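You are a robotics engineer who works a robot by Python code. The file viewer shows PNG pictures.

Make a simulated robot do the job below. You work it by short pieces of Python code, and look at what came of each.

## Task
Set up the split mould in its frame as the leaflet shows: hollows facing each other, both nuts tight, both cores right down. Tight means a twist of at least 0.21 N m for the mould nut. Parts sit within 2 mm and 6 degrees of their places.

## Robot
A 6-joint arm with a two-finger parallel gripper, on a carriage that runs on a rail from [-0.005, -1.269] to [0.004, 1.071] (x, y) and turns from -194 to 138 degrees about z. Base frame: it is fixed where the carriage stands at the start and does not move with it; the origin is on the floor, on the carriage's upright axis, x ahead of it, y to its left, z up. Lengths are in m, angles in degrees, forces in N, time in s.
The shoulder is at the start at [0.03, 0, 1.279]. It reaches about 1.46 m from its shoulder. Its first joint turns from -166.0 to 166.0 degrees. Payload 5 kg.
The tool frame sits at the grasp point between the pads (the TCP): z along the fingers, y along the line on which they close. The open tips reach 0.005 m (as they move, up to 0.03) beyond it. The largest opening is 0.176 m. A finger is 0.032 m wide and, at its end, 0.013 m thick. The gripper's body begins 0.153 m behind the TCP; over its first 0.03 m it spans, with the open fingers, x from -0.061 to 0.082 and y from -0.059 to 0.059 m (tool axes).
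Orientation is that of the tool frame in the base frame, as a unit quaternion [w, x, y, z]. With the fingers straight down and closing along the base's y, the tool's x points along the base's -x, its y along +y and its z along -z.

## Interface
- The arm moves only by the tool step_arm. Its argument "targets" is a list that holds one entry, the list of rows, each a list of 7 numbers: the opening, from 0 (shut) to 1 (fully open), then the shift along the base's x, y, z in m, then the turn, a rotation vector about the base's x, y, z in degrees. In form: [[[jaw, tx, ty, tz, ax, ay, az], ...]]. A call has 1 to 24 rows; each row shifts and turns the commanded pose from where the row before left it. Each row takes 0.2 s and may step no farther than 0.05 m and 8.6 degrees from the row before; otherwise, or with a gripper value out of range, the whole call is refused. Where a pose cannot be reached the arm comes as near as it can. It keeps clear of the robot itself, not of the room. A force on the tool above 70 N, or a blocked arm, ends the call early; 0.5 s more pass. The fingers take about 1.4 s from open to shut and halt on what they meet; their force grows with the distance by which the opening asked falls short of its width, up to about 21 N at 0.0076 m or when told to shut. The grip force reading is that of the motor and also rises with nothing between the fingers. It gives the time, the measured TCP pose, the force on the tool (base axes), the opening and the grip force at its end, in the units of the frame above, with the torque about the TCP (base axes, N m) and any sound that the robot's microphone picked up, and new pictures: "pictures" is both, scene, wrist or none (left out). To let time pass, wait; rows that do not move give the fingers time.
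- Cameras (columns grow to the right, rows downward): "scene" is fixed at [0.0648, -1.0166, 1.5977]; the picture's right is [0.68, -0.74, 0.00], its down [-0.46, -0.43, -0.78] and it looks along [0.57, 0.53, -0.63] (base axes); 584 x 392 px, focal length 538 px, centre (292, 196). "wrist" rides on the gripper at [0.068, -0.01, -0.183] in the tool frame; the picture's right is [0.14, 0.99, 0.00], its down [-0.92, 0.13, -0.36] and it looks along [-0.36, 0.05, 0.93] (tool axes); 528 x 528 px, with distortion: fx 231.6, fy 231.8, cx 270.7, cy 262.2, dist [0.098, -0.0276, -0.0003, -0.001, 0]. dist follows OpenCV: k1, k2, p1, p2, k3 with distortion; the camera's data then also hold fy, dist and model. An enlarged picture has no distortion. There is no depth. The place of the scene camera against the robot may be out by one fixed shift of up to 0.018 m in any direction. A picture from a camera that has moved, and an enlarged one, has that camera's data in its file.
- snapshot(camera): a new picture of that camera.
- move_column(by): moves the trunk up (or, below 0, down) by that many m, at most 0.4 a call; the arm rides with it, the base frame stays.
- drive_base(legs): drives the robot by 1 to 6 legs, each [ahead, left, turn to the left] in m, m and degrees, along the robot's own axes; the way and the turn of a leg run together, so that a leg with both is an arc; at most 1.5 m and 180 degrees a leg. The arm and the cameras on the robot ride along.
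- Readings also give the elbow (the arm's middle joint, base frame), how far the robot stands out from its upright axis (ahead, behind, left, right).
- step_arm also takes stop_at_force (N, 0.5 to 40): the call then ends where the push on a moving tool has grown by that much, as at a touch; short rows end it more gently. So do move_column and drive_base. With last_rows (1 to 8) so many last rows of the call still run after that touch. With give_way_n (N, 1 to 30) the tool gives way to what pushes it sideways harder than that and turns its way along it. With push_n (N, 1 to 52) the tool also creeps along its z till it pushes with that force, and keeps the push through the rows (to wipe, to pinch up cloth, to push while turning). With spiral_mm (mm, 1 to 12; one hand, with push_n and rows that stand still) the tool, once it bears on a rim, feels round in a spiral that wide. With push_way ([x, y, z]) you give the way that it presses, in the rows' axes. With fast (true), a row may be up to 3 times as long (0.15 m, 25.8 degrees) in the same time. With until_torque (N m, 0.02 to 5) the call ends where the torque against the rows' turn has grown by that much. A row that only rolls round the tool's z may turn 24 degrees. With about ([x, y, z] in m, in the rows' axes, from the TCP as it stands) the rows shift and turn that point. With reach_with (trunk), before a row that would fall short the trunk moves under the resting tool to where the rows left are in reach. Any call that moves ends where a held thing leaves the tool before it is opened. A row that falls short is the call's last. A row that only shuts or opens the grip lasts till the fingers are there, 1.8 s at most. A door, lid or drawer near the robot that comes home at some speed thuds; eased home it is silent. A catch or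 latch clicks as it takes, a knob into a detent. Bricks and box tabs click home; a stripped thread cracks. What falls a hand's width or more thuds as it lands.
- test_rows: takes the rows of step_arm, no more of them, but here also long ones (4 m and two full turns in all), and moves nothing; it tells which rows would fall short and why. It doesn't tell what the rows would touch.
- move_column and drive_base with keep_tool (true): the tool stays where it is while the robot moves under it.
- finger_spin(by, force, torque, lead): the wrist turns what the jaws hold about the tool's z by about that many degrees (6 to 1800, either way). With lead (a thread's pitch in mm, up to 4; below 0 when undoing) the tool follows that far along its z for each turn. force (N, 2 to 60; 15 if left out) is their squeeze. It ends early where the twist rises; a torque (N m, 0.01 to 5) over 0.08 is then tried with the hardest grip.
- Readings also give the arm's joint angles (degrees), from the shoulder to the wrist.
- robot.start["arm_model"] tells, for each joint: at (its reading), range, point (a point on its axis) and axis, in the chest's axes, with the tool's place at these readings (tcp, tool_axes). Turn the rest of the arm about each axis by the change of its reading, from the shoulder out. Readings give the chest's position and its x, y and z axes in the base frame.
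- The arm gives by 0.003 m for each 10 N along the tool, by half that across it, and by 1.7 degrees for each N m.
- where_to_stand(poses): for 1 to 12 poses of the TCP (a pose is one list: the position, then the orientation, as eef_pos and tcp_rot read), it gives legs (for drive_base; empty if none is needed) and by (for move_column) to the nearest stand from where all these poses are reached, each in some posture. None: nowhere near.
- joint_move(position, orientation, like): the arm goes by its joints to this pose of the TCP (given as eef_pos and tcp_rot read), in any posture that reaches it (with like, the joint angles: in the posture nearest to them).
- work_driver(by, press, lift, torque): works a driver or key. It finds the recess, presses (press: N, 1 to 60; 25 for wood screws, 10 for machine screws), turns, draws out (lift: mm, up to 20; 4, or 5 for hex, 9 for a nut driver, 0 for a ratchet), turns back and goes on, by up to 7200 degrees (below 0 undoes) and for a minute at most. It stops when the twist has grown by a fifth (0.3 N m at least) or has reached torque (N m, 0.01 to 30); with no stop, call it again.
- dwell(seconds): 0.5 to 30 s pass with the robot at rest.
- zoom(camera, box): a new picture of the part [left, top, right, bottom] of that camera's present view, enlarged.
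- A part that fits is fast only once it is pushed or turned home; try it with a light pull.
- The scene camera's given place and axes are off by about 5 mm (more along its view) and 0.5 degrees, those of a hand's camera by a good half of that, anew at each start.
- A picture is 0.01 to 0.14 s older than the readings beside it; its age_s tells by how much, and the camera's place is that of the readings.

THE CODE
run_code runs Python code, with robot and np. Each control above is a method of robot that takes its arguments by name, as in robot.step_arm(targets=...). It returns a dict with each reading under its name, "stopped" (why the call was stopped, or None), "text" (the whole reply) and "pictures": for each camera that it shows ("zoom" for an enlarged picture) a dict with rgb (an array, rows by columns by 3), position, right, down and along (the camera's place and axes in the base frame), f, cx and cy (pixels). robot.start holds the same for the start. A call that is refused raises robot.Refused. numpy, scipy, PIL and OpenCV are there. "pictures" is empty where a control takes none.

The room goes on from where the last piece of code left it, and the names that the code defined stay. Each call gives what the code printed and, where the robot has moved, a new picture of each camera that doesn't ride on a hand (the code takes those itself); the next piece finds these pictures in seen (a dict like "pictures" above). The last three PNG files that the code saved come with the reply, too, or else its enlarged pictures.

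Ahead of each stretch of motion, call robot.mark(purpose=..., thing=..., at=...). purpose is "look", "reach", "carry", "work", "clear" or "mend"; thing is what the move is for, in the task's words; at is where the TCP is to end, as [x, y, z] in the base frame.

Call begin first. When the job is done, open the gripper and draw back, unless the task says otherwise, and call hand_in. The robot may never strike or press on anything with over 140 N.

Request:
begin()

```text
The code runs in /workdir/runs/start0.
t: 0.0
eef_pos: [0.1577, -0.6427, 1.1706]
tcp_rot: [0.0, 0.0, 1.0, -0.001]
wrist_force: [0.1, -0.6, 0.7]
wrist_torque: [-0.03, 0.01, 0.01]
gripper_width: 0.1759
finger_force: 0.1
joint angles: [78.8, 26.0, 0.0, 115.3, 0.0, 38.7, -78.8]
elbow: [0.0958, -0.3192, 1.8441]
trunk travel left (down, up): [-0.246, 0.104]
robot x, y, heading: [-0.0037, 0.001, 0.3]
stands out: [0.247, 0.247, 1.302, 1.5]
chest position: [0.0007, -0.0004, 1.2789]
chest axes: [[1.0, 0.0, 0.0], [0.0, 1.0, 0.0], [0.0, 0.0, 1.0]]
at 0 s; pictures: scene
```

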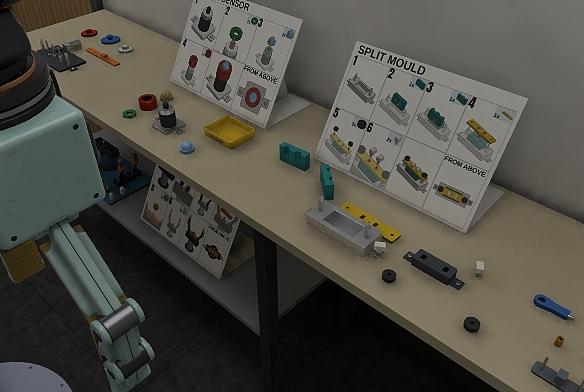

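```python
print(robot.start.keys())
print(robot.start['arm_model'])
from PIL import Image
def save(p,name):
    Image.fromarray(p['rgb']).save(name)
r=robot.zoom(camera='scene',box=[310,30,540,240]); save(r['pictures']['zoom'],'a.png'); print(r['text']); print({k:v for k,v in r['pictures']['zoom'].items() if k!='rgb'}, r['pictures']['zoom']['rgb'].shape)
r=robot.zoom(camera='scene',box=[265,130,415,280]); save(r['pictures']['zoom'],'b.png')
r=robot.zoom(camera='scene',box=[360,220,510,350]); save(r['pictures']['zoom'],'c.png')
```

```text
dict_keys(['stopped', 'text', 't', 'eef_pos', 'tcp_rot', 'wrist_force', 'wrist_torque', 'gripper_width', 'finger_force', 'joint angles', 'elbow', 'trunk travel left (down, up)', 'robot x, y, heading', 'stands out', 'chest position', 'chest axes', 'pictures', 'arm_model'])
{'at': [78.82, 26.02, 0.0, 115.26, 0.0, 38.71, -78.82], 'range': [[-164.0, 164.0], [-84.0, 118.0], [0.0, 0.0], [2.0, 147.0], [-164.0, 164.0], [-115.0, 115.0], [-172.0, 172.0]], 'point': [[0.03, 0.0, -0.178], [0.03, 0.0, 0.0], [0.0466, -0.0839, 0.1751], [0.0931, -0.3193, 0.564], [0.1182, -0.4461, 0.4747], [0.1569, -0.6423, 0.2251], [0.1569, -0.6423, 0.1551]], 'axis': [[0.0, 0.0, -1.0], [0.981, 0.1939, 0.0], [0.0, 0.0, 0.0], [0.981, 0.1939, 0.0], [0.1213, -0.6136, -0.7803], [0.981, 0.1939, 0.0], [0.0, -0.0001, -1.0]], 'slides': [False, False, False, False, False, False, False], 'tcp': [0.1569, -0.6423, -0.1079], 'tool_axes': [[-1.0, 0.0, 0.0], [0.0, 1.0, -0.0001], [0.0, -0.0001, -1.0]]}
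1.87 times; it has an f, cx and cy of its own
{'position': array([ 0.0648, -1.0166,  1.5977]), 'right': array([ 0.6768, -0.7361,  0.    ]), 'down': array([-0.4644, -0.427 , -0.7759]), 'along': array([ 0.5712,  0.5252, -0.6308]), 'f': 1005.2, 'cx': 43.7, 'cy': 309.9, 'age_s': 0.066} (392, 584, 3)
at 0 s; pictures: a.png, b.png, c.png
```

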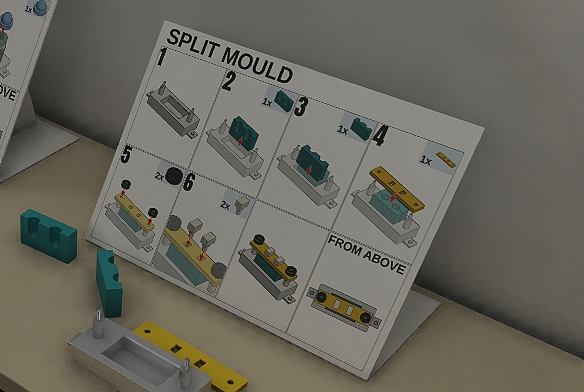

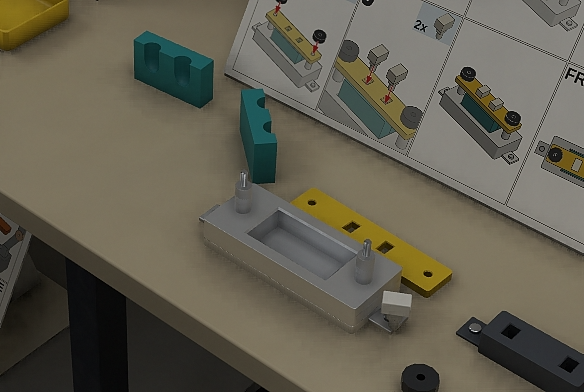

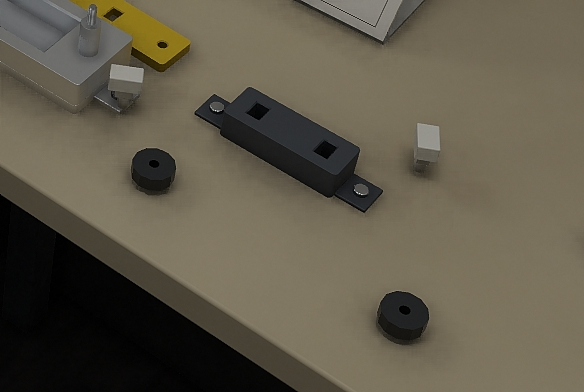

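```python
def zs(cam,box,name):
    r=robot.zoom(camera=cam,box=box); p=r['pictures']['zoom']
    im=Image.fromarray(p['rgb']); im=im.resize((im.width*2,im.height*2),Image.BICUBIC); im.save(name); return p
zs('scene',[340,50,440,117],'a.png')
zs('scene',[415,78,525,160],'b.png')
zs('scene',[315,100,420,195],'c.png')
```

```text
at 0 s; pictures: a.png, b.png, c.png
```

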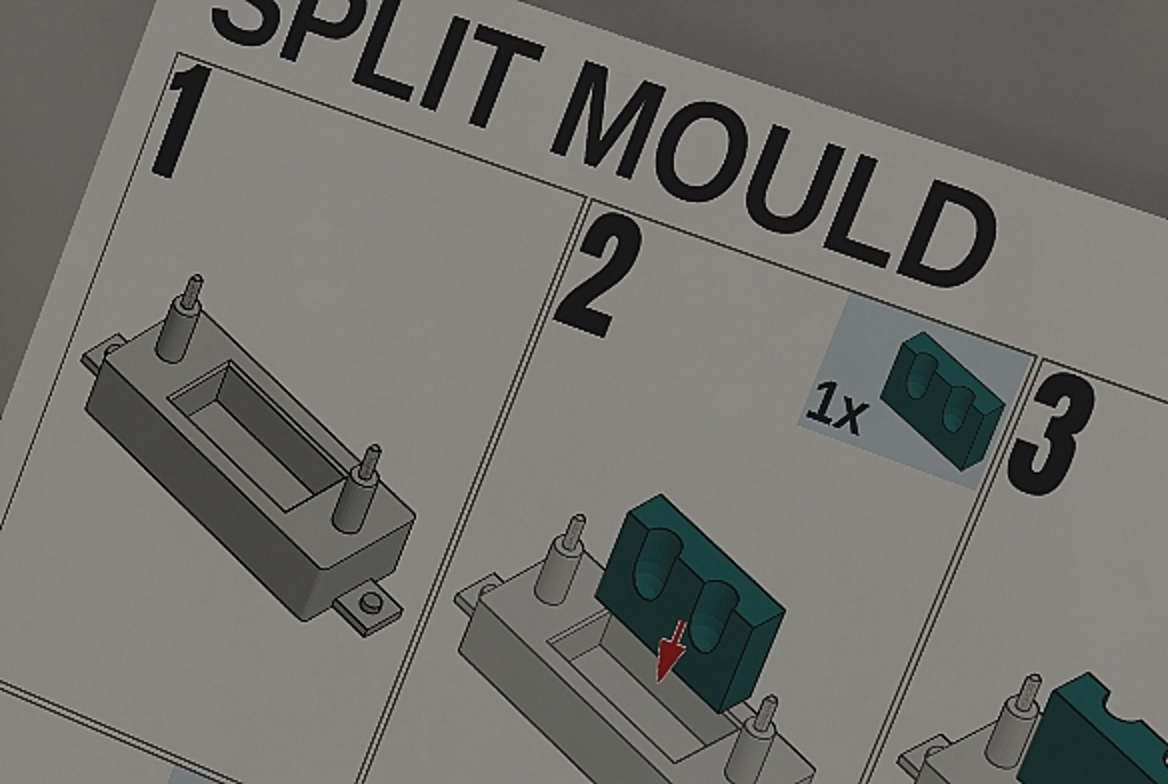

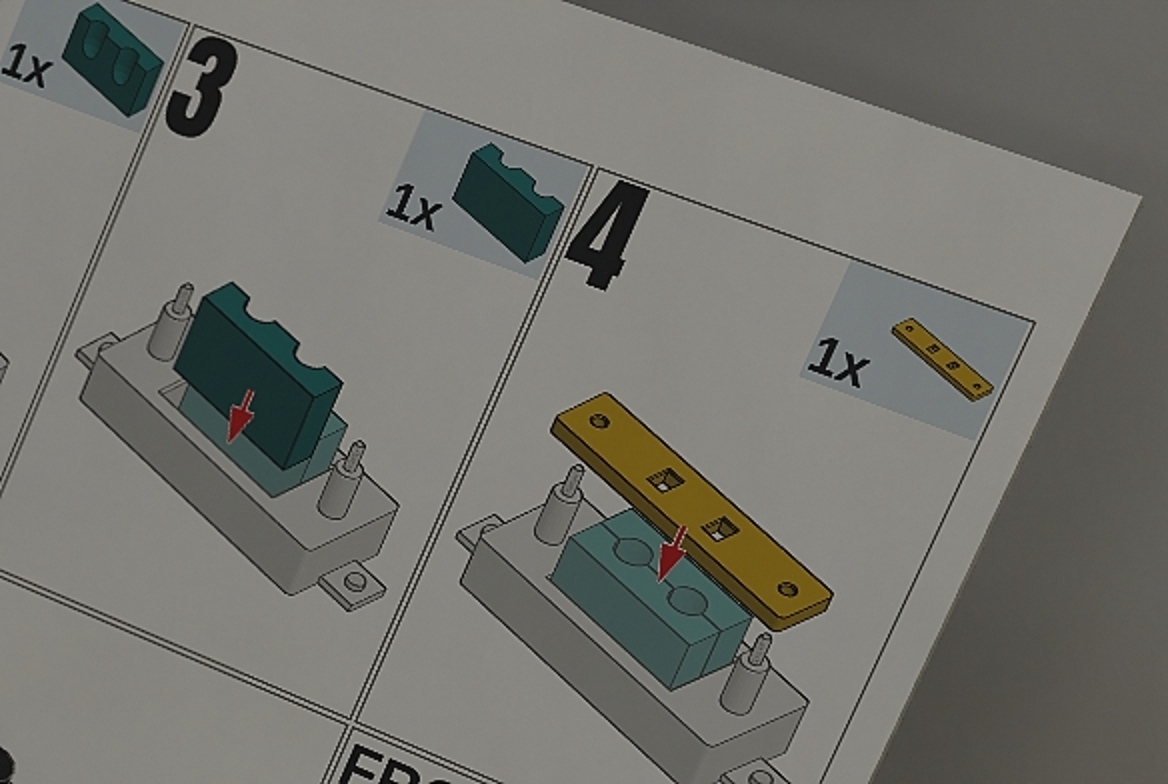

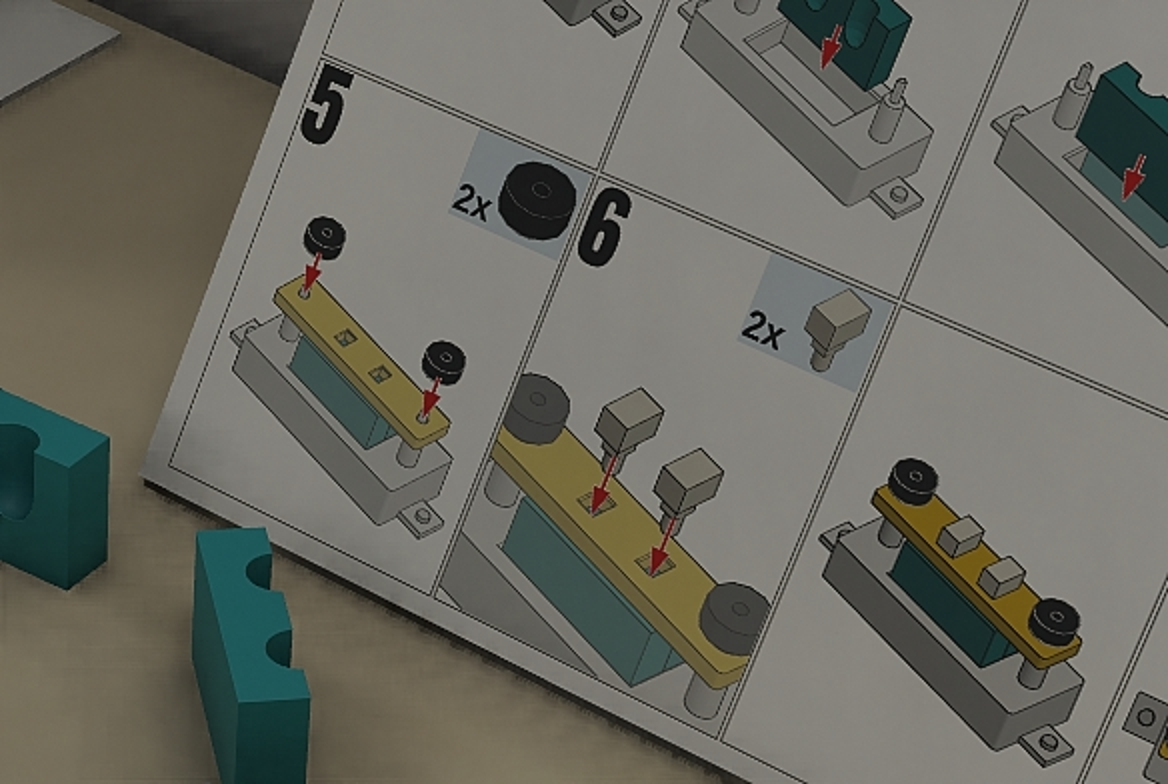

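```python
zs('scene',[385,140,495,220],'a.png')
zs('scene',[300,190,400,265],'b.png')
r=robot.snapshot(camera='wrist'); save(r['pictures']['wrist'],'c.png'); print({k:v for k,v in r['pictures']['wrist'].items() if k!='rgb'})
```

```text
{'position': array([ 0.0896, -0.6524,  1.3542]), 'right': array([-1.369e-01,  9.906e-01,  2.000e-04]), 'down': array([0.9233, 0.1275, 0.3624]), 'along': array([ 0.3589,  0.0498, -0.932 ]), 'f': 231.6, 'cx': 270.7, 'cy': 262.2, 'fy': 231.8, 'dist': array([ 0.098 , -0.0276, -0.0003, -0.001 ,  0.    ]), 'model': 'radial', 'age_s': 0.071}
at 0 s; pictures: a.png, b.png, c.png
```

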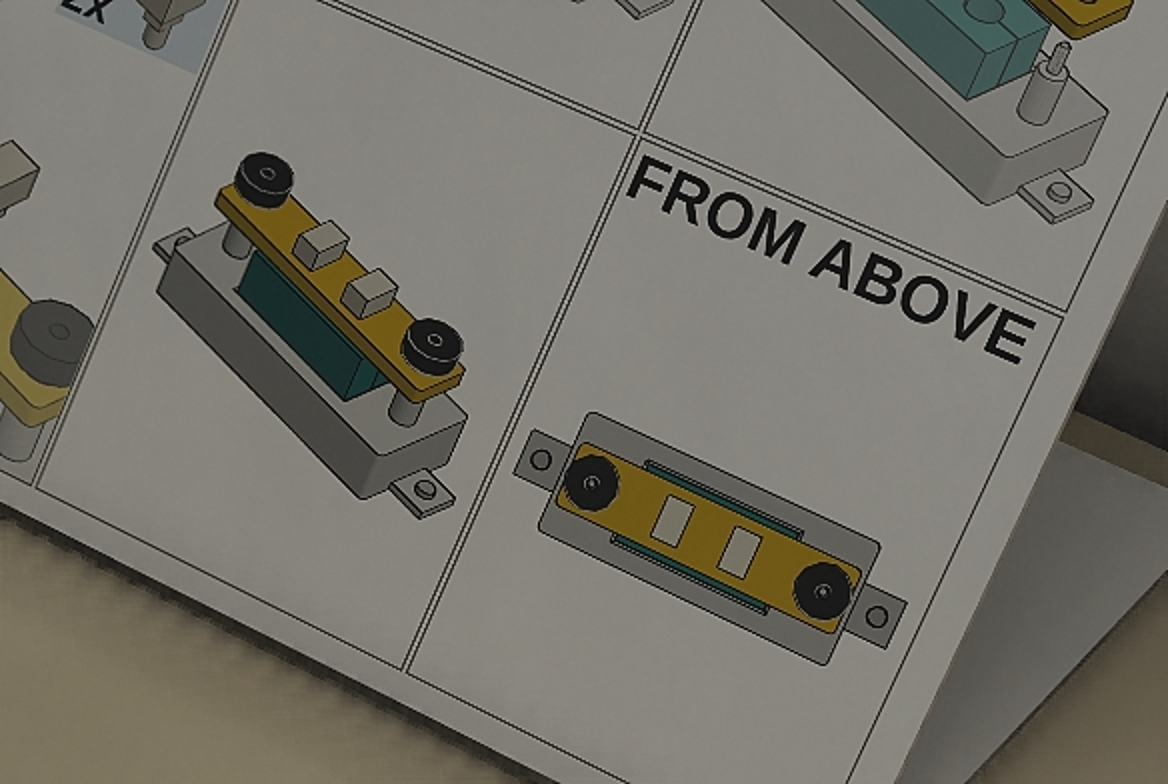

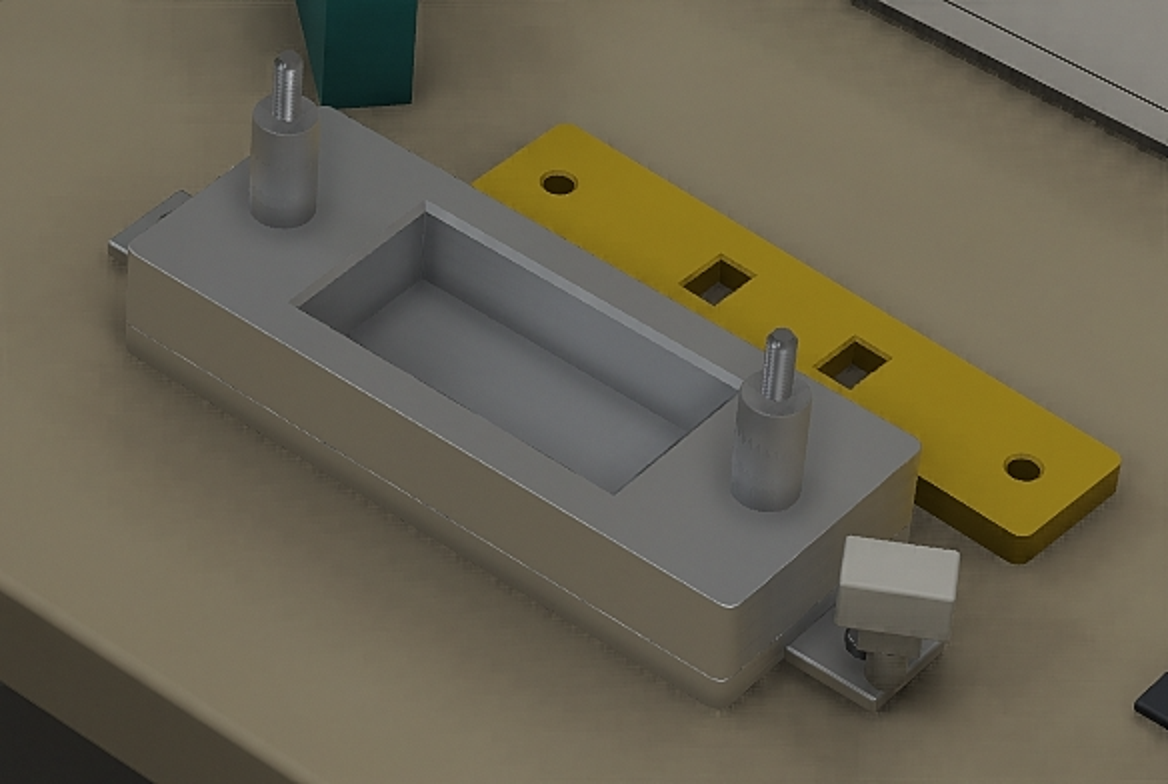

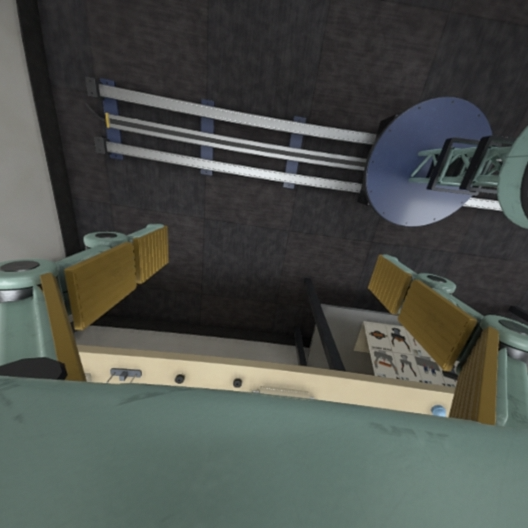

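```python
zs('scene',[355,228,415,268],'a.png')
zs('scene',[450,248,510,288],'b.png')
zs('scene',[270,130,350,205],'c.png')
```

```text
at 0 s; pictures: a.png, b.png, c.png
```

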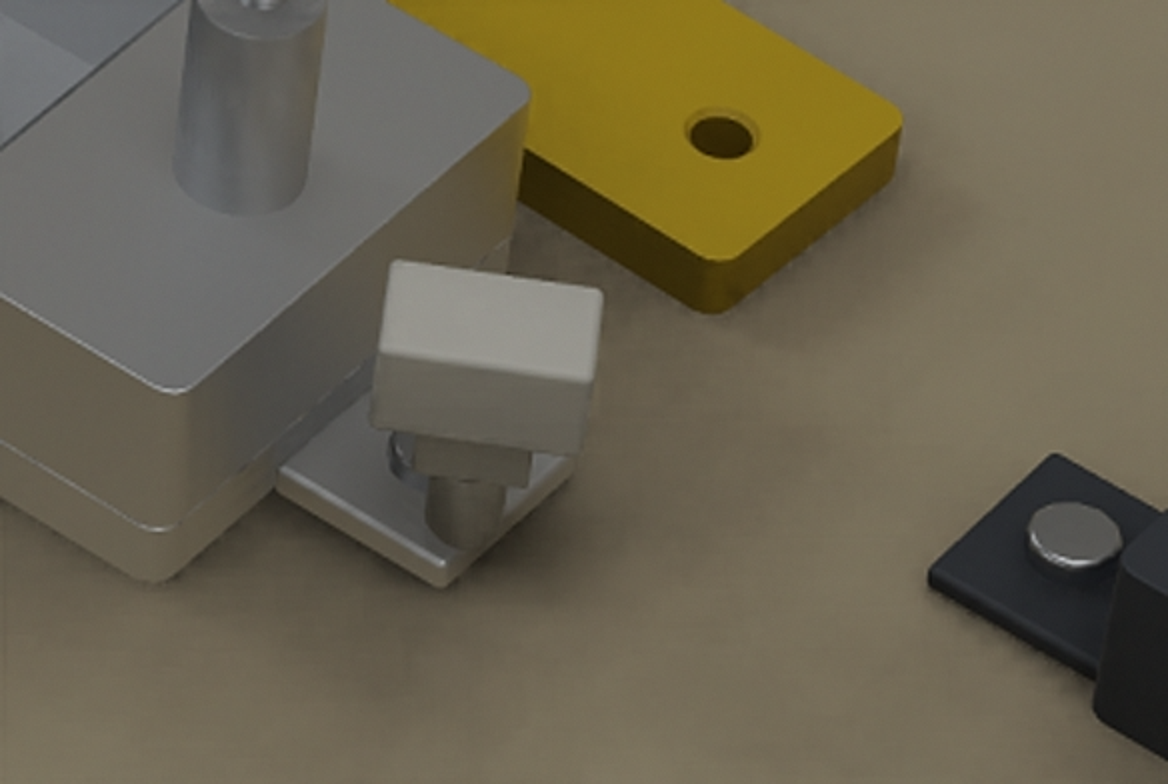

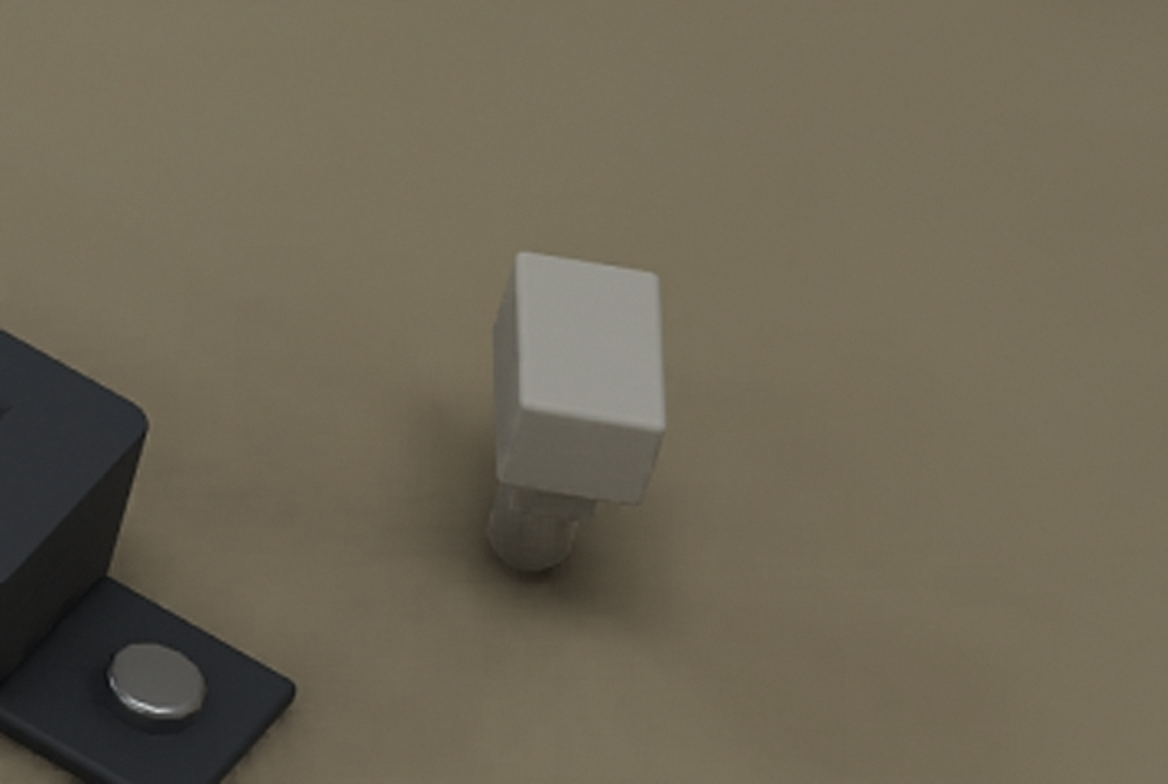

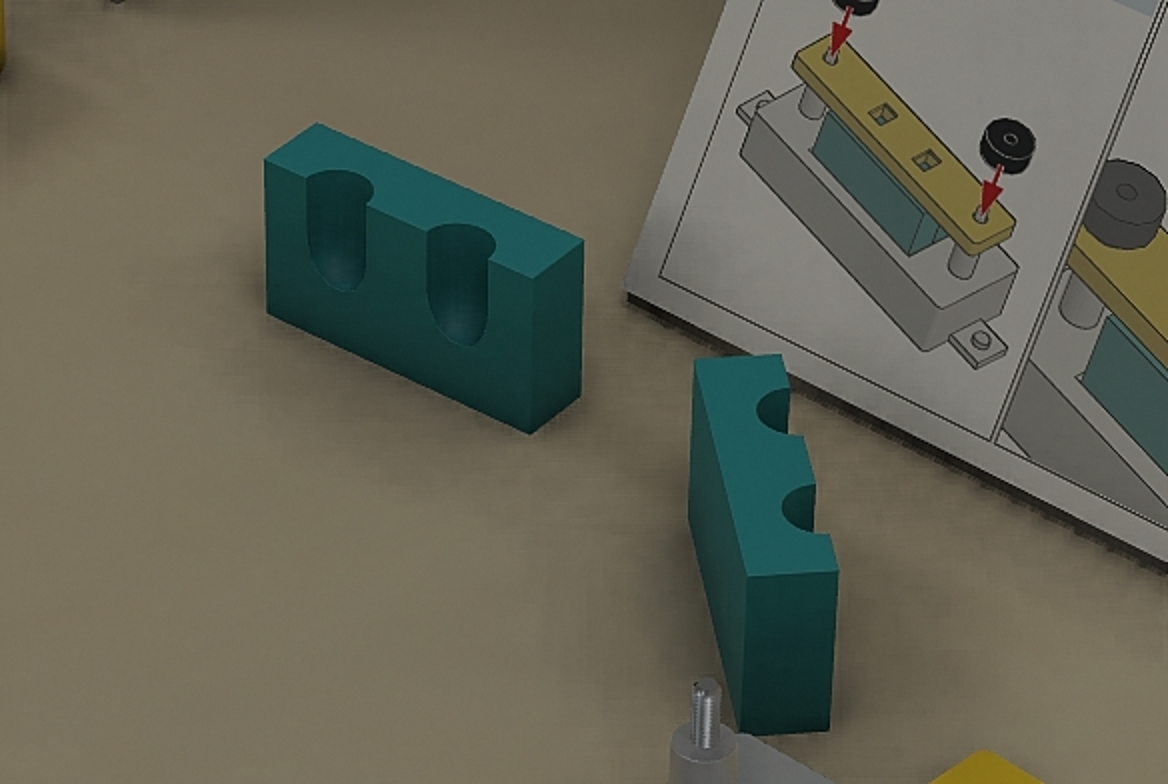

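```python
import cv2
from scipy.spatial.transform import Rotation as Rot
def ray(p,u,v):
    if 'dist' in p and p.get('dist') is not None and np.any(p['dist']):
        K=np.array([[p['f'],0,p['cx']],[0,p.get('fy',p['f']),p['cy']],[0,0,1]])
        x,y=cv2.undistortPoints(np.array([[[u,v]]],float),K,np.array(p['dist']))[0,0]
    else:
        x=(u-p['cx'])/p['f']; y=(v-p['cy'])/p.get('fy',p['f'])
    d=x*np.array(p['right'])+y*np.array(p['down'])+np.array(p['along'])
    return np.array(p['position'],float), d/np.linalg.norm(d)
def onz(p,u,v,z):
    o,d=ray(p,u,v); return o+d*(z-o[2])/d[2]
def proj(p,X):
    X=np.atleast_2d(X)-p['position']
    x=X@p['right']/(X@p['along']); y=X@p['down']/(X@p['along'])
    if 'dist' in p and p.get('dist') is not None and np.any(p['dist']):
        k1,k2,p1,p2,k3=p['dist']; r2=x*x+y*y; s=1+k1*r2+k2*r2**2+k3*r2**3
        x,y=x*s+2*p1*x*y+p2*(r2+2*x*x), y*s+p1*(r2+2*y*y)+2*p2*x*y
    return np.c_[x*p['f']+p['cx'], y*p.get('fy',p['f'])+p['cy']]
def tri(rays):
    A=np.zeros((3,3));b=np.zeros(3)
    for o,d in rays:
        M=np.eye(3)-np.outer(d,d);A+=M;b+=M@o
    X=np.linalg.solve(A,b)
    return X,[np.linalg.norm(np.cross(X-o,d)) for o,d in rays]
np.set_printoptions(precision=4,suppress=True)
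W0=zs('wrist',[160,330,300,430],'a.png'); print({k:v for k,v in W0.items() if k!='rgb'},W0['rgb'].shape)
S_n=zs('scene',[370,255,490,340],'b.png')
S0=robot.start['pictures']['scene']
```

```text
{'position': array([ 0.0896, -0.6524,  1.3542]), 'right': array([-0.1369,  0.9906,  0.0002]), 'down': array([0.9233, 0.1275, 0.3624]), 'along': array([ 0.3589,  0.0498, -0.932 ]), 'f': 894.0, 'cx': 415.7, 'cy': -174.2, 'age_s': 0.071} (528, 528, 3)
at 0 s; pictures: a.png, b.png
```

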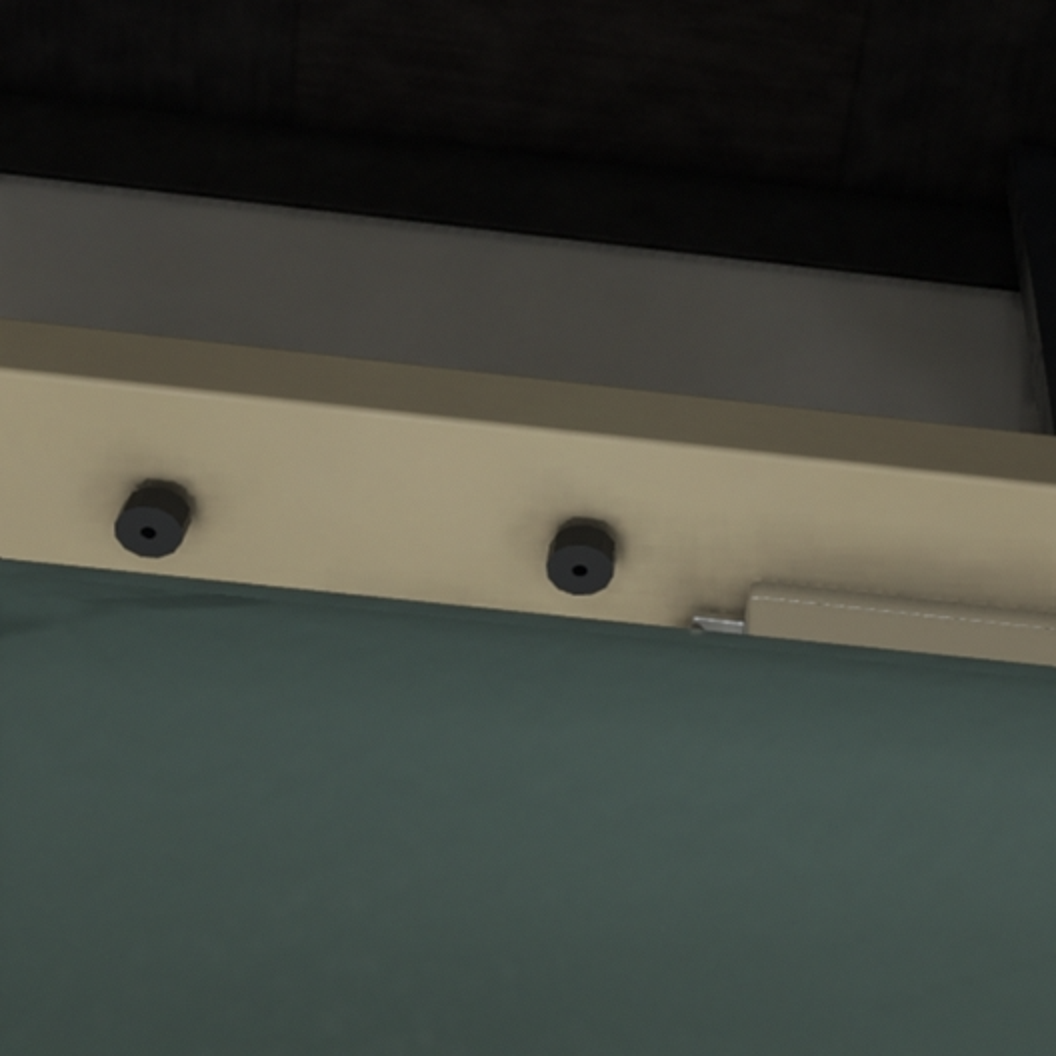

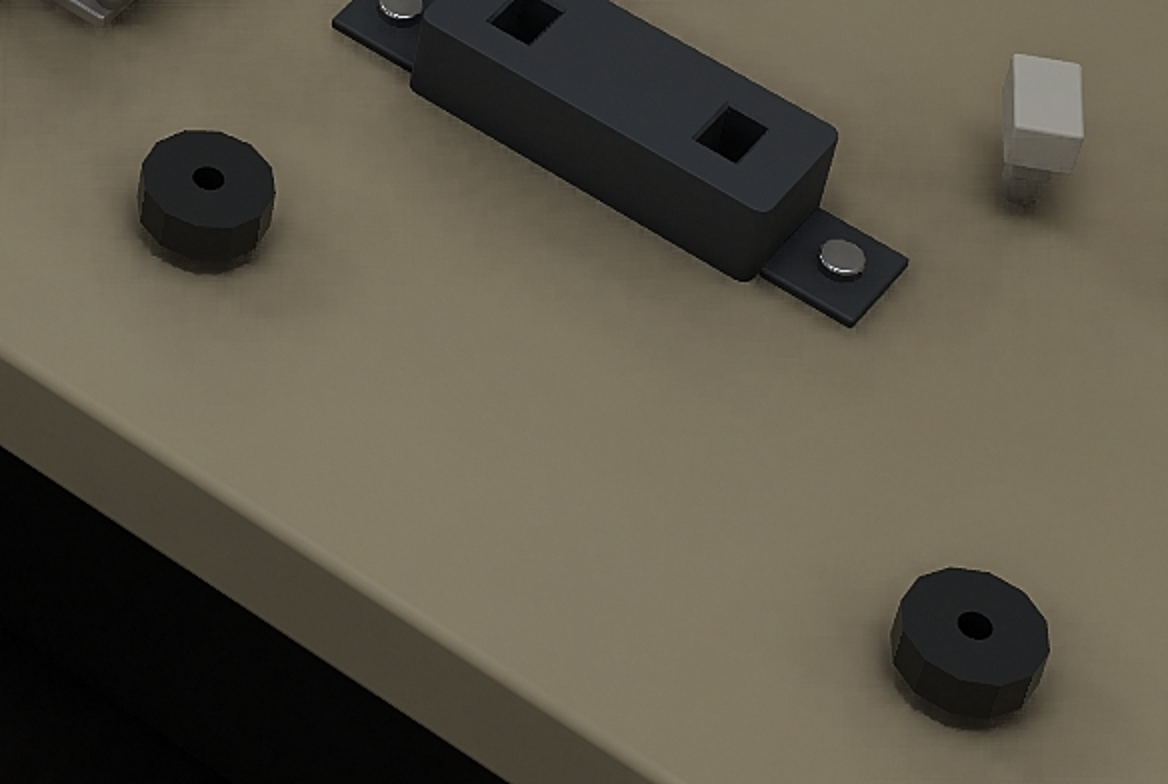

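```python
n1=tri([ray(W0,579.5/2,570/2),ray(S_n,208/2,178/2)]); n2=tri([ray(W0,148/2,532/2),ray(S_n,975/2,625/2)])
print(n1,n2)
S_f=zs('scene',[300,190,400,265],'b.png')
S_h=zs('scene',[270,130,350,205],'c.png')
for zt in [0.85,0.86,0.87,0.88]:
    print(zt)
    print(' half A bottom',[onz(S_h,u/2,v/2,zt) for u,v in [(267,313),(531,434),(581,396)]])
    print(' half B bottom',[onz(S_h,u/2,v/2,zt) for u,v in [(689,520),(740,735),(829,730)]])
import os
for f in ['a.png','b.png','c.png']: os.remove(f)
```

```text
(array([ 0.7258, -0.6682,  0.8044]), [np.float64(0.005616549093852928), np.float64(0.005616549093852903)]) (array([ 0.7293, -0.8457,  0.8044]), [np.float64(0.005714035324305927), np.float64(0.005714035324305643)])
0.85
 half A bottom [array([ 0.8228, -0.2795,  0.85  ]), array([ 0.8289, -0.355 ,  0.85  ]), array([ 0.8473, -0.3538,  0.85  ])]
 half B bottom [array([ 0.8286, -0.4014,  0.85  ]), array([ 0.7795, -0.457 ,  0.85  ]), array([ 0.7933, -0.4696,  0.85  ])]
0.86
 half A bottom [array([ 0.8127, -0.2893,  0.86  ]), array([ 0.8187, -0.3638,  0.86  ]), array([ 0.8368, -0.3626,  0.86  ])]
 half B bottom [array([ 0.8184, -0.4096,  0.86  ]), array([ 0.7699, -0.4645,  0.86  ]), array([ 0.7836, -0.4769,  0.86  ])]
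0.87
 half A bottom [array([ 0.8025, -0.2992,  0.87  ]), array([ 0.8085, -0.3727,  0.87  ]), array([ 0.8263, -0.3715,  0.87  ])]
 half B bottom [array([ 0.8082, -0.4178,  0.87  ]), array([ 0.7604, -0.4719,  0.87  ]), array([ 0.7738, -0.4842,  0.87  ])]
0.88
 half A bottom [array([ 0.7924, -0.3091,  0.88  ]), array([ 0.7982, -0.3815,  0.88  ]), array([ 0.8159, -0.3804,  0.88  ])]
 half B bottom [array([ 0.798 , -0.4261,  0.88  ]), array([ 0.7508, -0.4794,  0.88  ]), array([ 0.7641, -0.4915,  0.88  ])]
at 0 s; pictures: 016_zoom.png, 017_zoom.png
```

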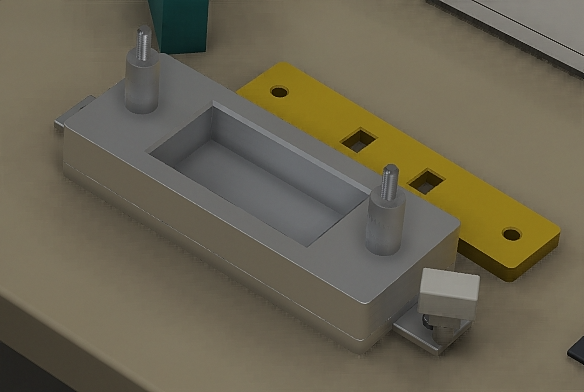

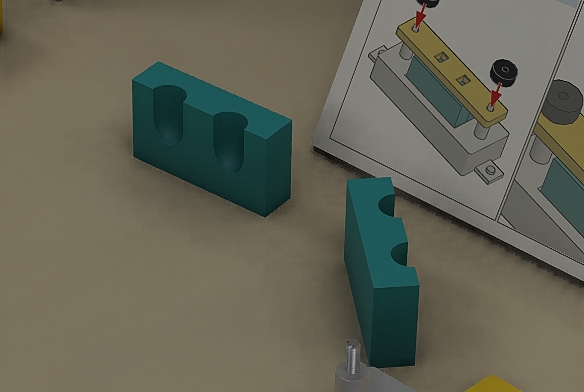

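```python
def height(p,ub,vb,ut,vt,z):
    B=onz(p,ub,vb,z); o,d=ray(p,ut,vt)
    X,_=tri([(o,d),(B,np.array([0,0,1.]))]); return X[2]
zt=0.785
def P(p,pts,z): return np.array([onz(p,u/2,v/2,z) for u,v in pts])
print('A bottom',P(S_h,[(267,313),(531,434),(581,396)],zt))
zA=height(S_h,531/2,434/2,534/2,278/2,zt); print('A top',zA)
print(P(S_h,[(264,160),(534,278),(584,240),(318,123)],zA))
print('B top',P(S_h,[(695,359),(748,576),(838,571),(781,354)],zA))
zF=height(S_f,720/2,708/2,729/2,607/2,zt); print('frame top',zF)
print('frame',P(S_f,[(126,252),(730,612),(924,443),(326,102)],zF))
print('pocket',P(S_f,[(290,301),(614,494),(745,386),(427,200)],zF))
print('posts',P(S_f,[(283,205),(766,486)],zF))
zS=height(S_f,766/2,486/2,776/2,392/2,zF); print('shoulder',zS, 'top',height(S_f,766/2,486/2,782/2,335/2,zF))
zB=height(S_f,1018/2,564/2,1022/2,536/2,zt); print('bar',zB)
print(P(S_f,[(559,182),(718,279),(854,363),(1023,467),(566,120),(1125,460),(1022,540)],zB))
print('leaflet corners',P(S_h,[(627,298)],zt), onz(S0,465,232,zt), onz(S0,503,191,zt))
print('core2',onz(S_n,1019/2,197/2,zt),height(S_n,1019/2,197/2,1048/2,95/2,zt))
print('core1',onz(S_f,884/2,680/2,zt),height(S_f,884/2,680/2,899/2,568/2,zt))
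print('edge',onz(S_n,0,350/2,zt),onz(S_n,675/2,784/2,zt))
```

```text
A bottom [[ 0.8887 -0.2154  0.785 ]
 [ 0.8953 -0.2975  0.785 ]
 [ 0.9153 -0.2961  0.785 ]]
A top 0.8310030381021596
[[ 0.8883 -0.2157  0.831 ]
 [ 0.8953 -0.2975  0.831 ]
 [ 0.9153 -0.2958  0.831 ]
 [ 0.9092 -0.2142  0.831 ]]
B top [[ 0.8961 -0.3468  0.831 ]
 [ 0.8413 -0.4086  0.831 ]
 [ 0.8562 -0.4221  0.831 ]
 [ 0.9112 -0.3603  0.831 ]]
frame top 0.8132338733564819
frame [[ 0.7496 -0.4297  0.8132]
 [ 0.7491 -0.5889  0.8132]
 [ 0.8153 -0.5887  0.8132]
 [ 0.8167 -0.4288  0.8132]]
pocket [[ 0.7611 -0.4654  0.8132]
 [ 0.7605 -0.5514  0.8132]
 [ 0.8045 -0.5516  0.8132]
 [ 0.806  -0.466   0.8132]]
posts [[ 0.7838 -0.4443  0.8132]
 [ 0.7832 -0.5726  0.8132]]
shoulder 0.8389072469575307 top 0.854121225720647
bar 0.7929642591084188
[[ 0.8497 -0.4693  0.793 ]
 [ 0.8473 -0.5147  0.793 ]
 [ 0.8451 -0.5523  0.793 ]
 [ 0.8426 -0.5971  0.793 ]
 [ 0.8677 -0.4572  0.793 ]
 [ 0.8588 -0.6116  0.793 ]
 [ 0.8243 -0.6094  0.793 ]]
leaflet corners [[ 0.9544 -0.2773  0.785 ]] [ 0.9667 -0.7069  0.785 ] [ 1.1604 -0.7029  0.785 ]
core2 [ 0.8645 -0.7898  0.785 ] 0.8168621247435174
core1 [ 0.7791 -0.608   0.785 ] 0.8163552249992625
edge [ 0.6781 -0.6514  0.785 ] [ 0.6783 -0.8141  0.785 ]
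at 0 s; pictures: none, as the robot has not moved
```

```python
q=[0,0,1,0]
print(robot.where_to_stand(poses=[[0.9,-0.256,0.85]+q,[0.783,-0.51,0.87]+q,[0.73,-0.85,0.82]+q,[0.865,-0.79,0.83]+q,[0.865,-0.79,0.95]+q])['text'])
zs('scene',[0,180,200,392],'a.png')
Wl=zs('wrist',[40,200,190,350],'b.png')
Wr=zs('wrist',[350,230,500,380],'c.png')
```

```text
legs: [[-0.0018, -0.4539, 0.0]]
by: 0.0
at 0 s; pictures: scene, a.png, b.png, c.png
```

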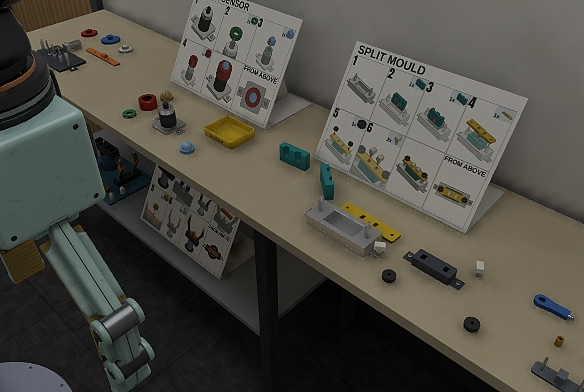

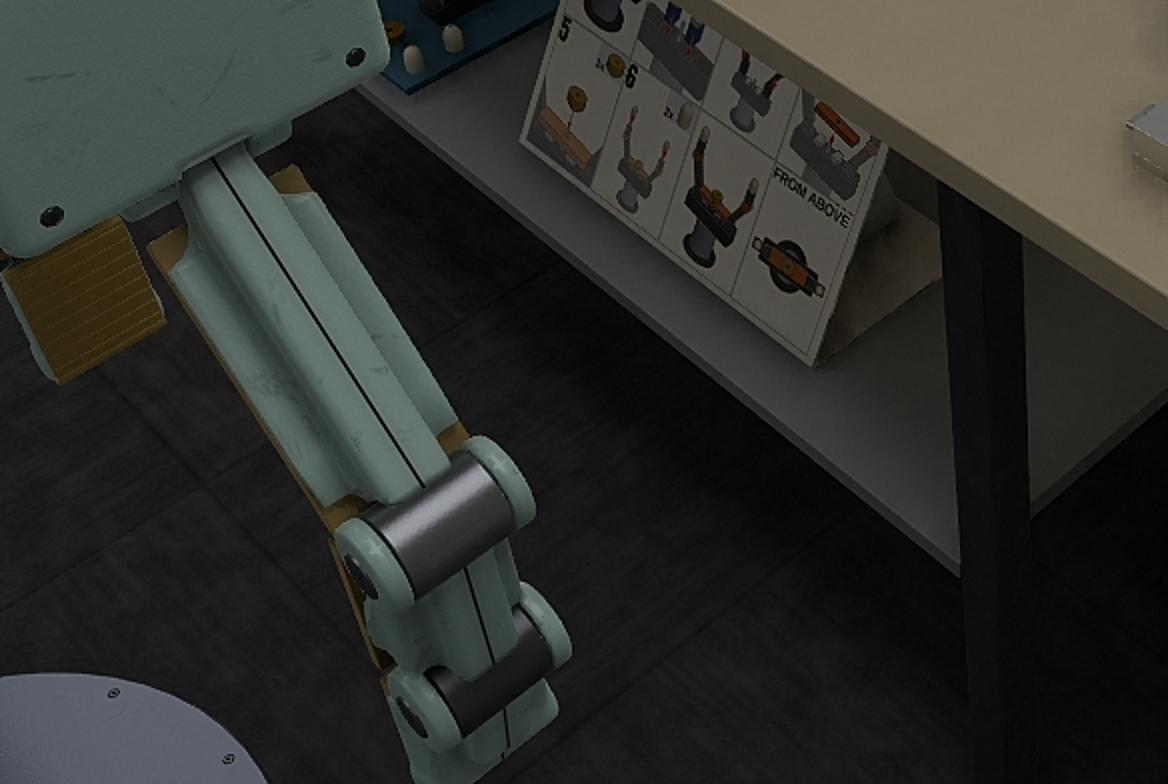

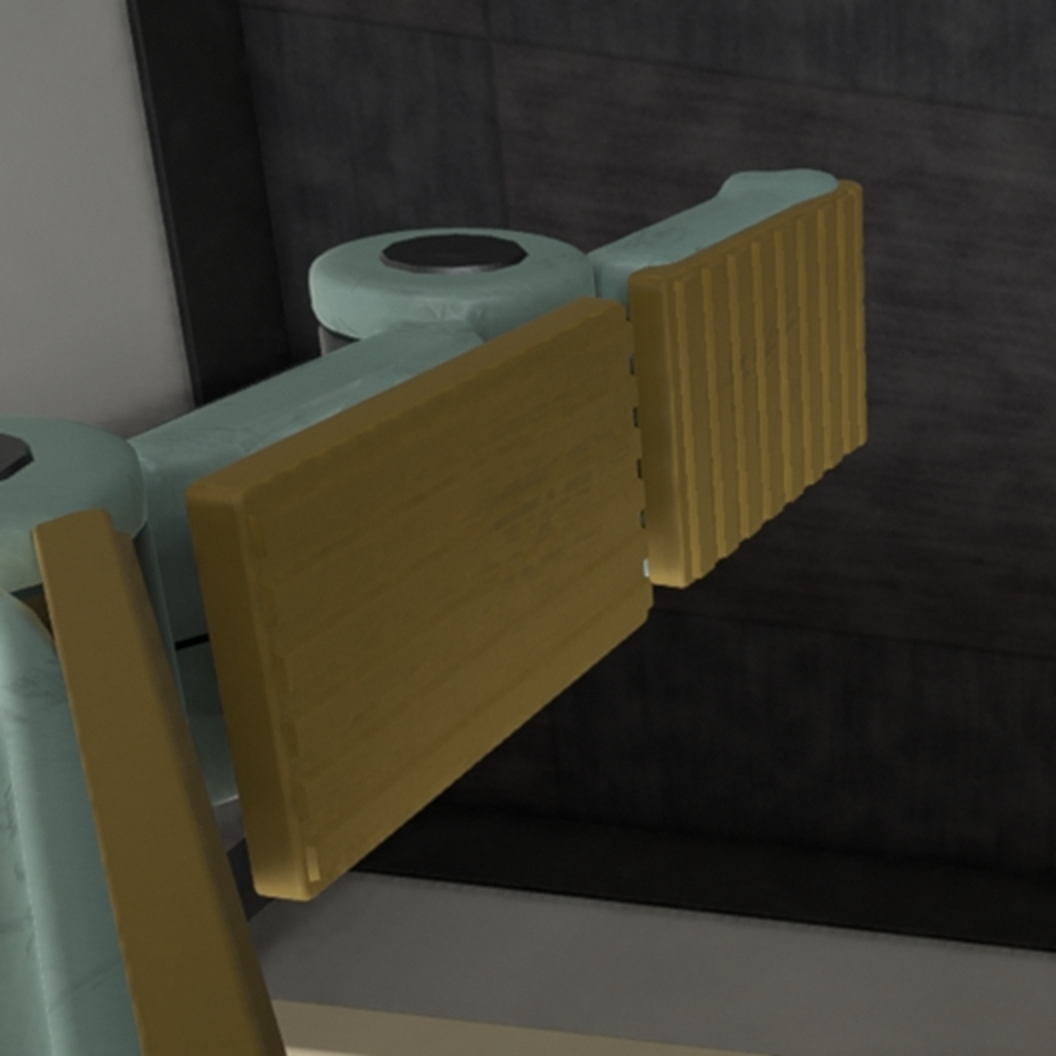

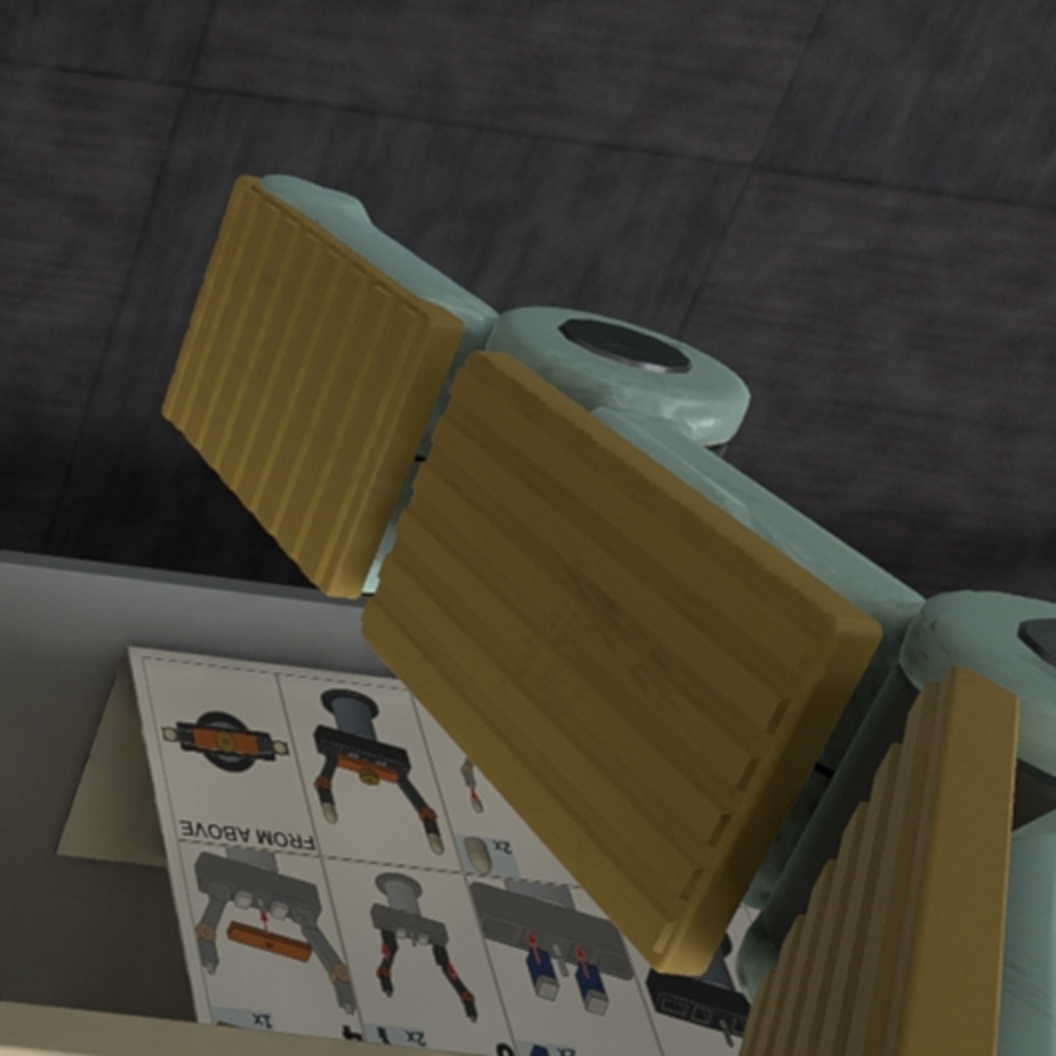

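```python
st=robot.start
p0=np.array(st['eef_pos'])
for tgt in [(0.865,-0.57,0.83),(0.865,-0.45,0.83),(0.865,-0.65,0.83)]:
    d=np.array(tgt)-p0
    print(robot.test_rows(targets=[[[1,*d,0,0,0]]])['text'])
def Rq(q): return Rot.from_quat([q[1],q[2],q[3],q[0]])
R0=Rq(st['tcp_rot']).as_matrix()
def ony(p,u,v,y):
    o,d=ray(p,u,v); o=R0.T@(o-p0); d=R0.T@d; return o+d*(y-o[1])/d[1]
for u,v in [(861,183),(867,443),(668,270),(690,586)]: print(ony(Wl,u/2,v/2,-0.088))
for u,v in [(238,177),(161,412),(432,312),(328,595)]: print(ony(Wr,u/2,v/2,0.088))
```

```text
every row is in reach
every row is in reach
every row is in reach
[ 0.0142 -0.088   0.0087]
[-0.0188 -0.088   0.0089]
[ 0.0158 -0.088  -0.035 ]
[-0.0169 -0.088  -0.0347]
[0.016  0.088  0.0003]
[-0.0151  0.088   0.0006]
[ 0.0172  0.088  -0.0409]
[-0.0137  0.088  -0.0414]
at 0 s; pictures: scene
```

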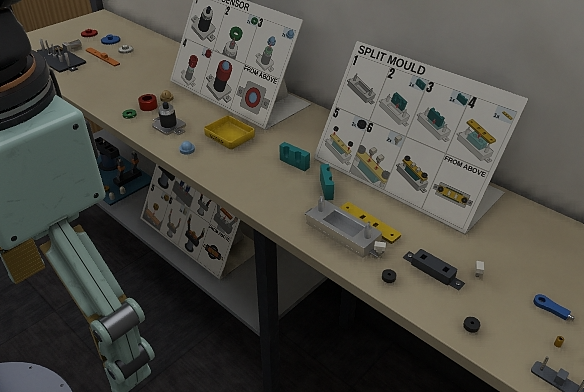

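```python
last=robot.start
LOG=[]
def show(r):
    global last
    last=r
    R=Rq(r['tcp_rot']); rv=(R*Rdown.inv()).as_rotvec(degrees=True)
    print('t',r['t'],'pos',np.array(r['eef_pos']),'yaw %.2f'%yawof(R),'z-axis',R.as_matrix()[:,2],'F',r['wrist_force'],'T',r['wrist_torque'],'w',r['gripper_width'],'ff',r['finger_force'],'stopped',r['stopped'])
    extra=[l for l in r['text'].split('\n') if not any(l.startswith(k) for k in ['t:','eef_pos','tcp_rot','wrist_force:','wrist_torque:','gripper_width','finger_force','joint angles','elbow','trunk travel','robot x','stands out','chest '])]
    if extra: print('  ',extra)
    LOG.append(r); return r
Rdown=Rq([0,0,1,0])
def Ryaw(y): return Rot.from_euler('z',y,degrees=True)*Rdown
def yawof(R):
    y=R.as_matrix()[:,1]; return np.degrees(np.arctan2(-y[0],y[1]))
def J(w): return float(np.clip(w/0.176,0,1))
def rows_path(pts,yaw,w,vmax=0.04,rmax=8.0,w0=None,wspan=(0,0),rspan=(0,1),blend=0.03,n=None,Rt=None):
    """smooth rows from the present pose through pts (corners rounded); yaw turns over rspan of the way"""
    p=np.array(last['eef_pos']); R=Rq(last['tcp_rot'])
    Pp=[p]+[np.array(x,float) for x in pts]
    dense=[Pp[0]]
    for i in range(1,len(Pp)-1):
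        a,b,c=Pp[i-1],Pp[i],Pp[i+1]
        la,lc=np.linalg.norm(a-b),np.linalg.norm(c-b)
        s=b+(a-b)/la*min(blend,la*0.5); e=b+(c-b)/lc*min(blend,lc*0.5)
        for t in np.linspace(0,1,20): dense.append((1-t)**2*s+2*t*(1-t)*b+t*t*e)
    dense.append(Pp[-1]); dense=np.array(dense)
    S=np.r_[0,np.cumsum(np.linalg.norm(np.diff(dense,axis=0),axis=1))]; L=S[-1]
    Rt=Ryaw(yaw) if Rt is None else Rt
    rv=(Rt*R.inv()).as_rotvec(degrees=True)
    for N in ([n] if n else range(2,200)):
        k=np.arange(N)+0.5; v=np.minimum(1,np.minimum(k,N-k)/2.0); u=np.r_[0,np.cumsum(v)]/v.sum()
        X=np.c_[[np.interp(u*L,S,dense[:,j]) for j in range(3)]].T
        ur=np.clip((u-rspan[0])/(rspan[1]-rspan[0]),0,1)
        if np.diff(u).max()*L<=vmax and np.diff(ur).max()*np.linalg.norm(rv)<=rmax: break
    rows=[]
    for i in range(N):
        ww=w if (w0 is None or u[i]>=wspan[0]) else w0
        rows.append([J(ww),*(X[i+1]-X[i]),*(rv*(ur[i+1]-ur[i]))])
    return [[float(x) for x in r] for r in rows]
def run(rows,**kw):
    for i in range(0,len(rows),24):
        r=show(robot.step_arm(targets=[rows[i:i+24]],**kw))
        if r['stopped']: break
    return r
def go(pts,yaw,w,kw={},**k): return run(rows_path(pts,yaw,w,**k),**kw)
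robot.mark(purpose='reach',thing='first mould half',at=[0.902,-0.256,0.845])
r=show(robot.drive_base(legs=[[-0.001,-0.23,0]],keep_tool=True)); print(r['text'])
```

```text
t 5.2 pos [ 0.1564 -0.6389  1.1716] yaw -0.00 z-axis [ 0.    -0.002 -1.   ] F [-0.1, 0.4, 0.1] T [-0.04, -0.03, 0.02] w 0.1759 ff 0.0 stopped None
t: 5.2
eef_pos: [0.1564, -0.6389, 1.1716]
tcp_rot: [0.0, 0.0, 1.0, -0.001]
wrist_force: [-0.1, 0.4, 0.1]
wrist_torque: [-0.04, -0.03, 0.02]
gripper_width: 0.1759
finger_force: 0.0
joint angles: [72.7, 12.1, 0.0, 141.3, 0.0, 26.5, -72.7]
elbow: [0.084, -0.3962, 1.9065]
trunk travel left (down, up): [-0.246, 0.104]
robot x, y, heading: [0.001, -0.2243, -0.1]
stands out: [0.247, 0.247, 1.528, 1.273]
chest position: [-0.0014, -0.2266, 1.278]
chest axes: [[1.0, 0.0, 0.0], [0.0, 1.0, -0.0001], [0.0, 0.0001, 1.0]]
at 5 s; pictures: scene
```

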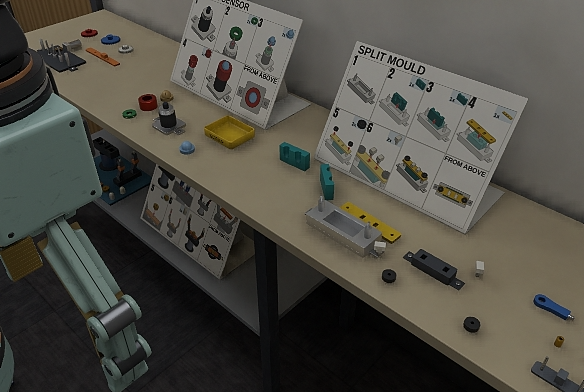

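```python
r=go([[0.76,-0.40,0.975]],-20,0.044,vmax=0.048)
V={}
def snap(name,box=None,cam='wrist',out=None,scale=2):
    if box is None: p=robot.snapshot(camera=cam)['pictures'][cam]
    else: p=robot.zoom(camera=cam,box=[int(round(b)) for b in box])['pictures']['zoom']
    p=dict(p); p['tcp']=np.array(last['eef_pos']); p['q']=last['tcp_rot']; p['cam']=cam; p['w']=last['gripper_width']
    V[name]=p
    if out:
        im=Image.fromarray(p['rgb']); im.resize((im.width*scale,im.height*scale),Image.BICUBIC).save(out)
    return p
snap('v1',out='a.png')
```

```text
t 9.0 pos [ 0.7603 -0.3967  0.9753] yaw -19.70 z-axis [-0.0066 -0.0029 -1.    ] F [-0.6, -0.3, 0.8] T [0.01, 0.05, 0.01] w 0.0444 ff 0.1 stopped None
   ["joints allow a turn about the tool's z of: [160.0, -180.0]"]
at 9 s; pictures: scene, a.png
```

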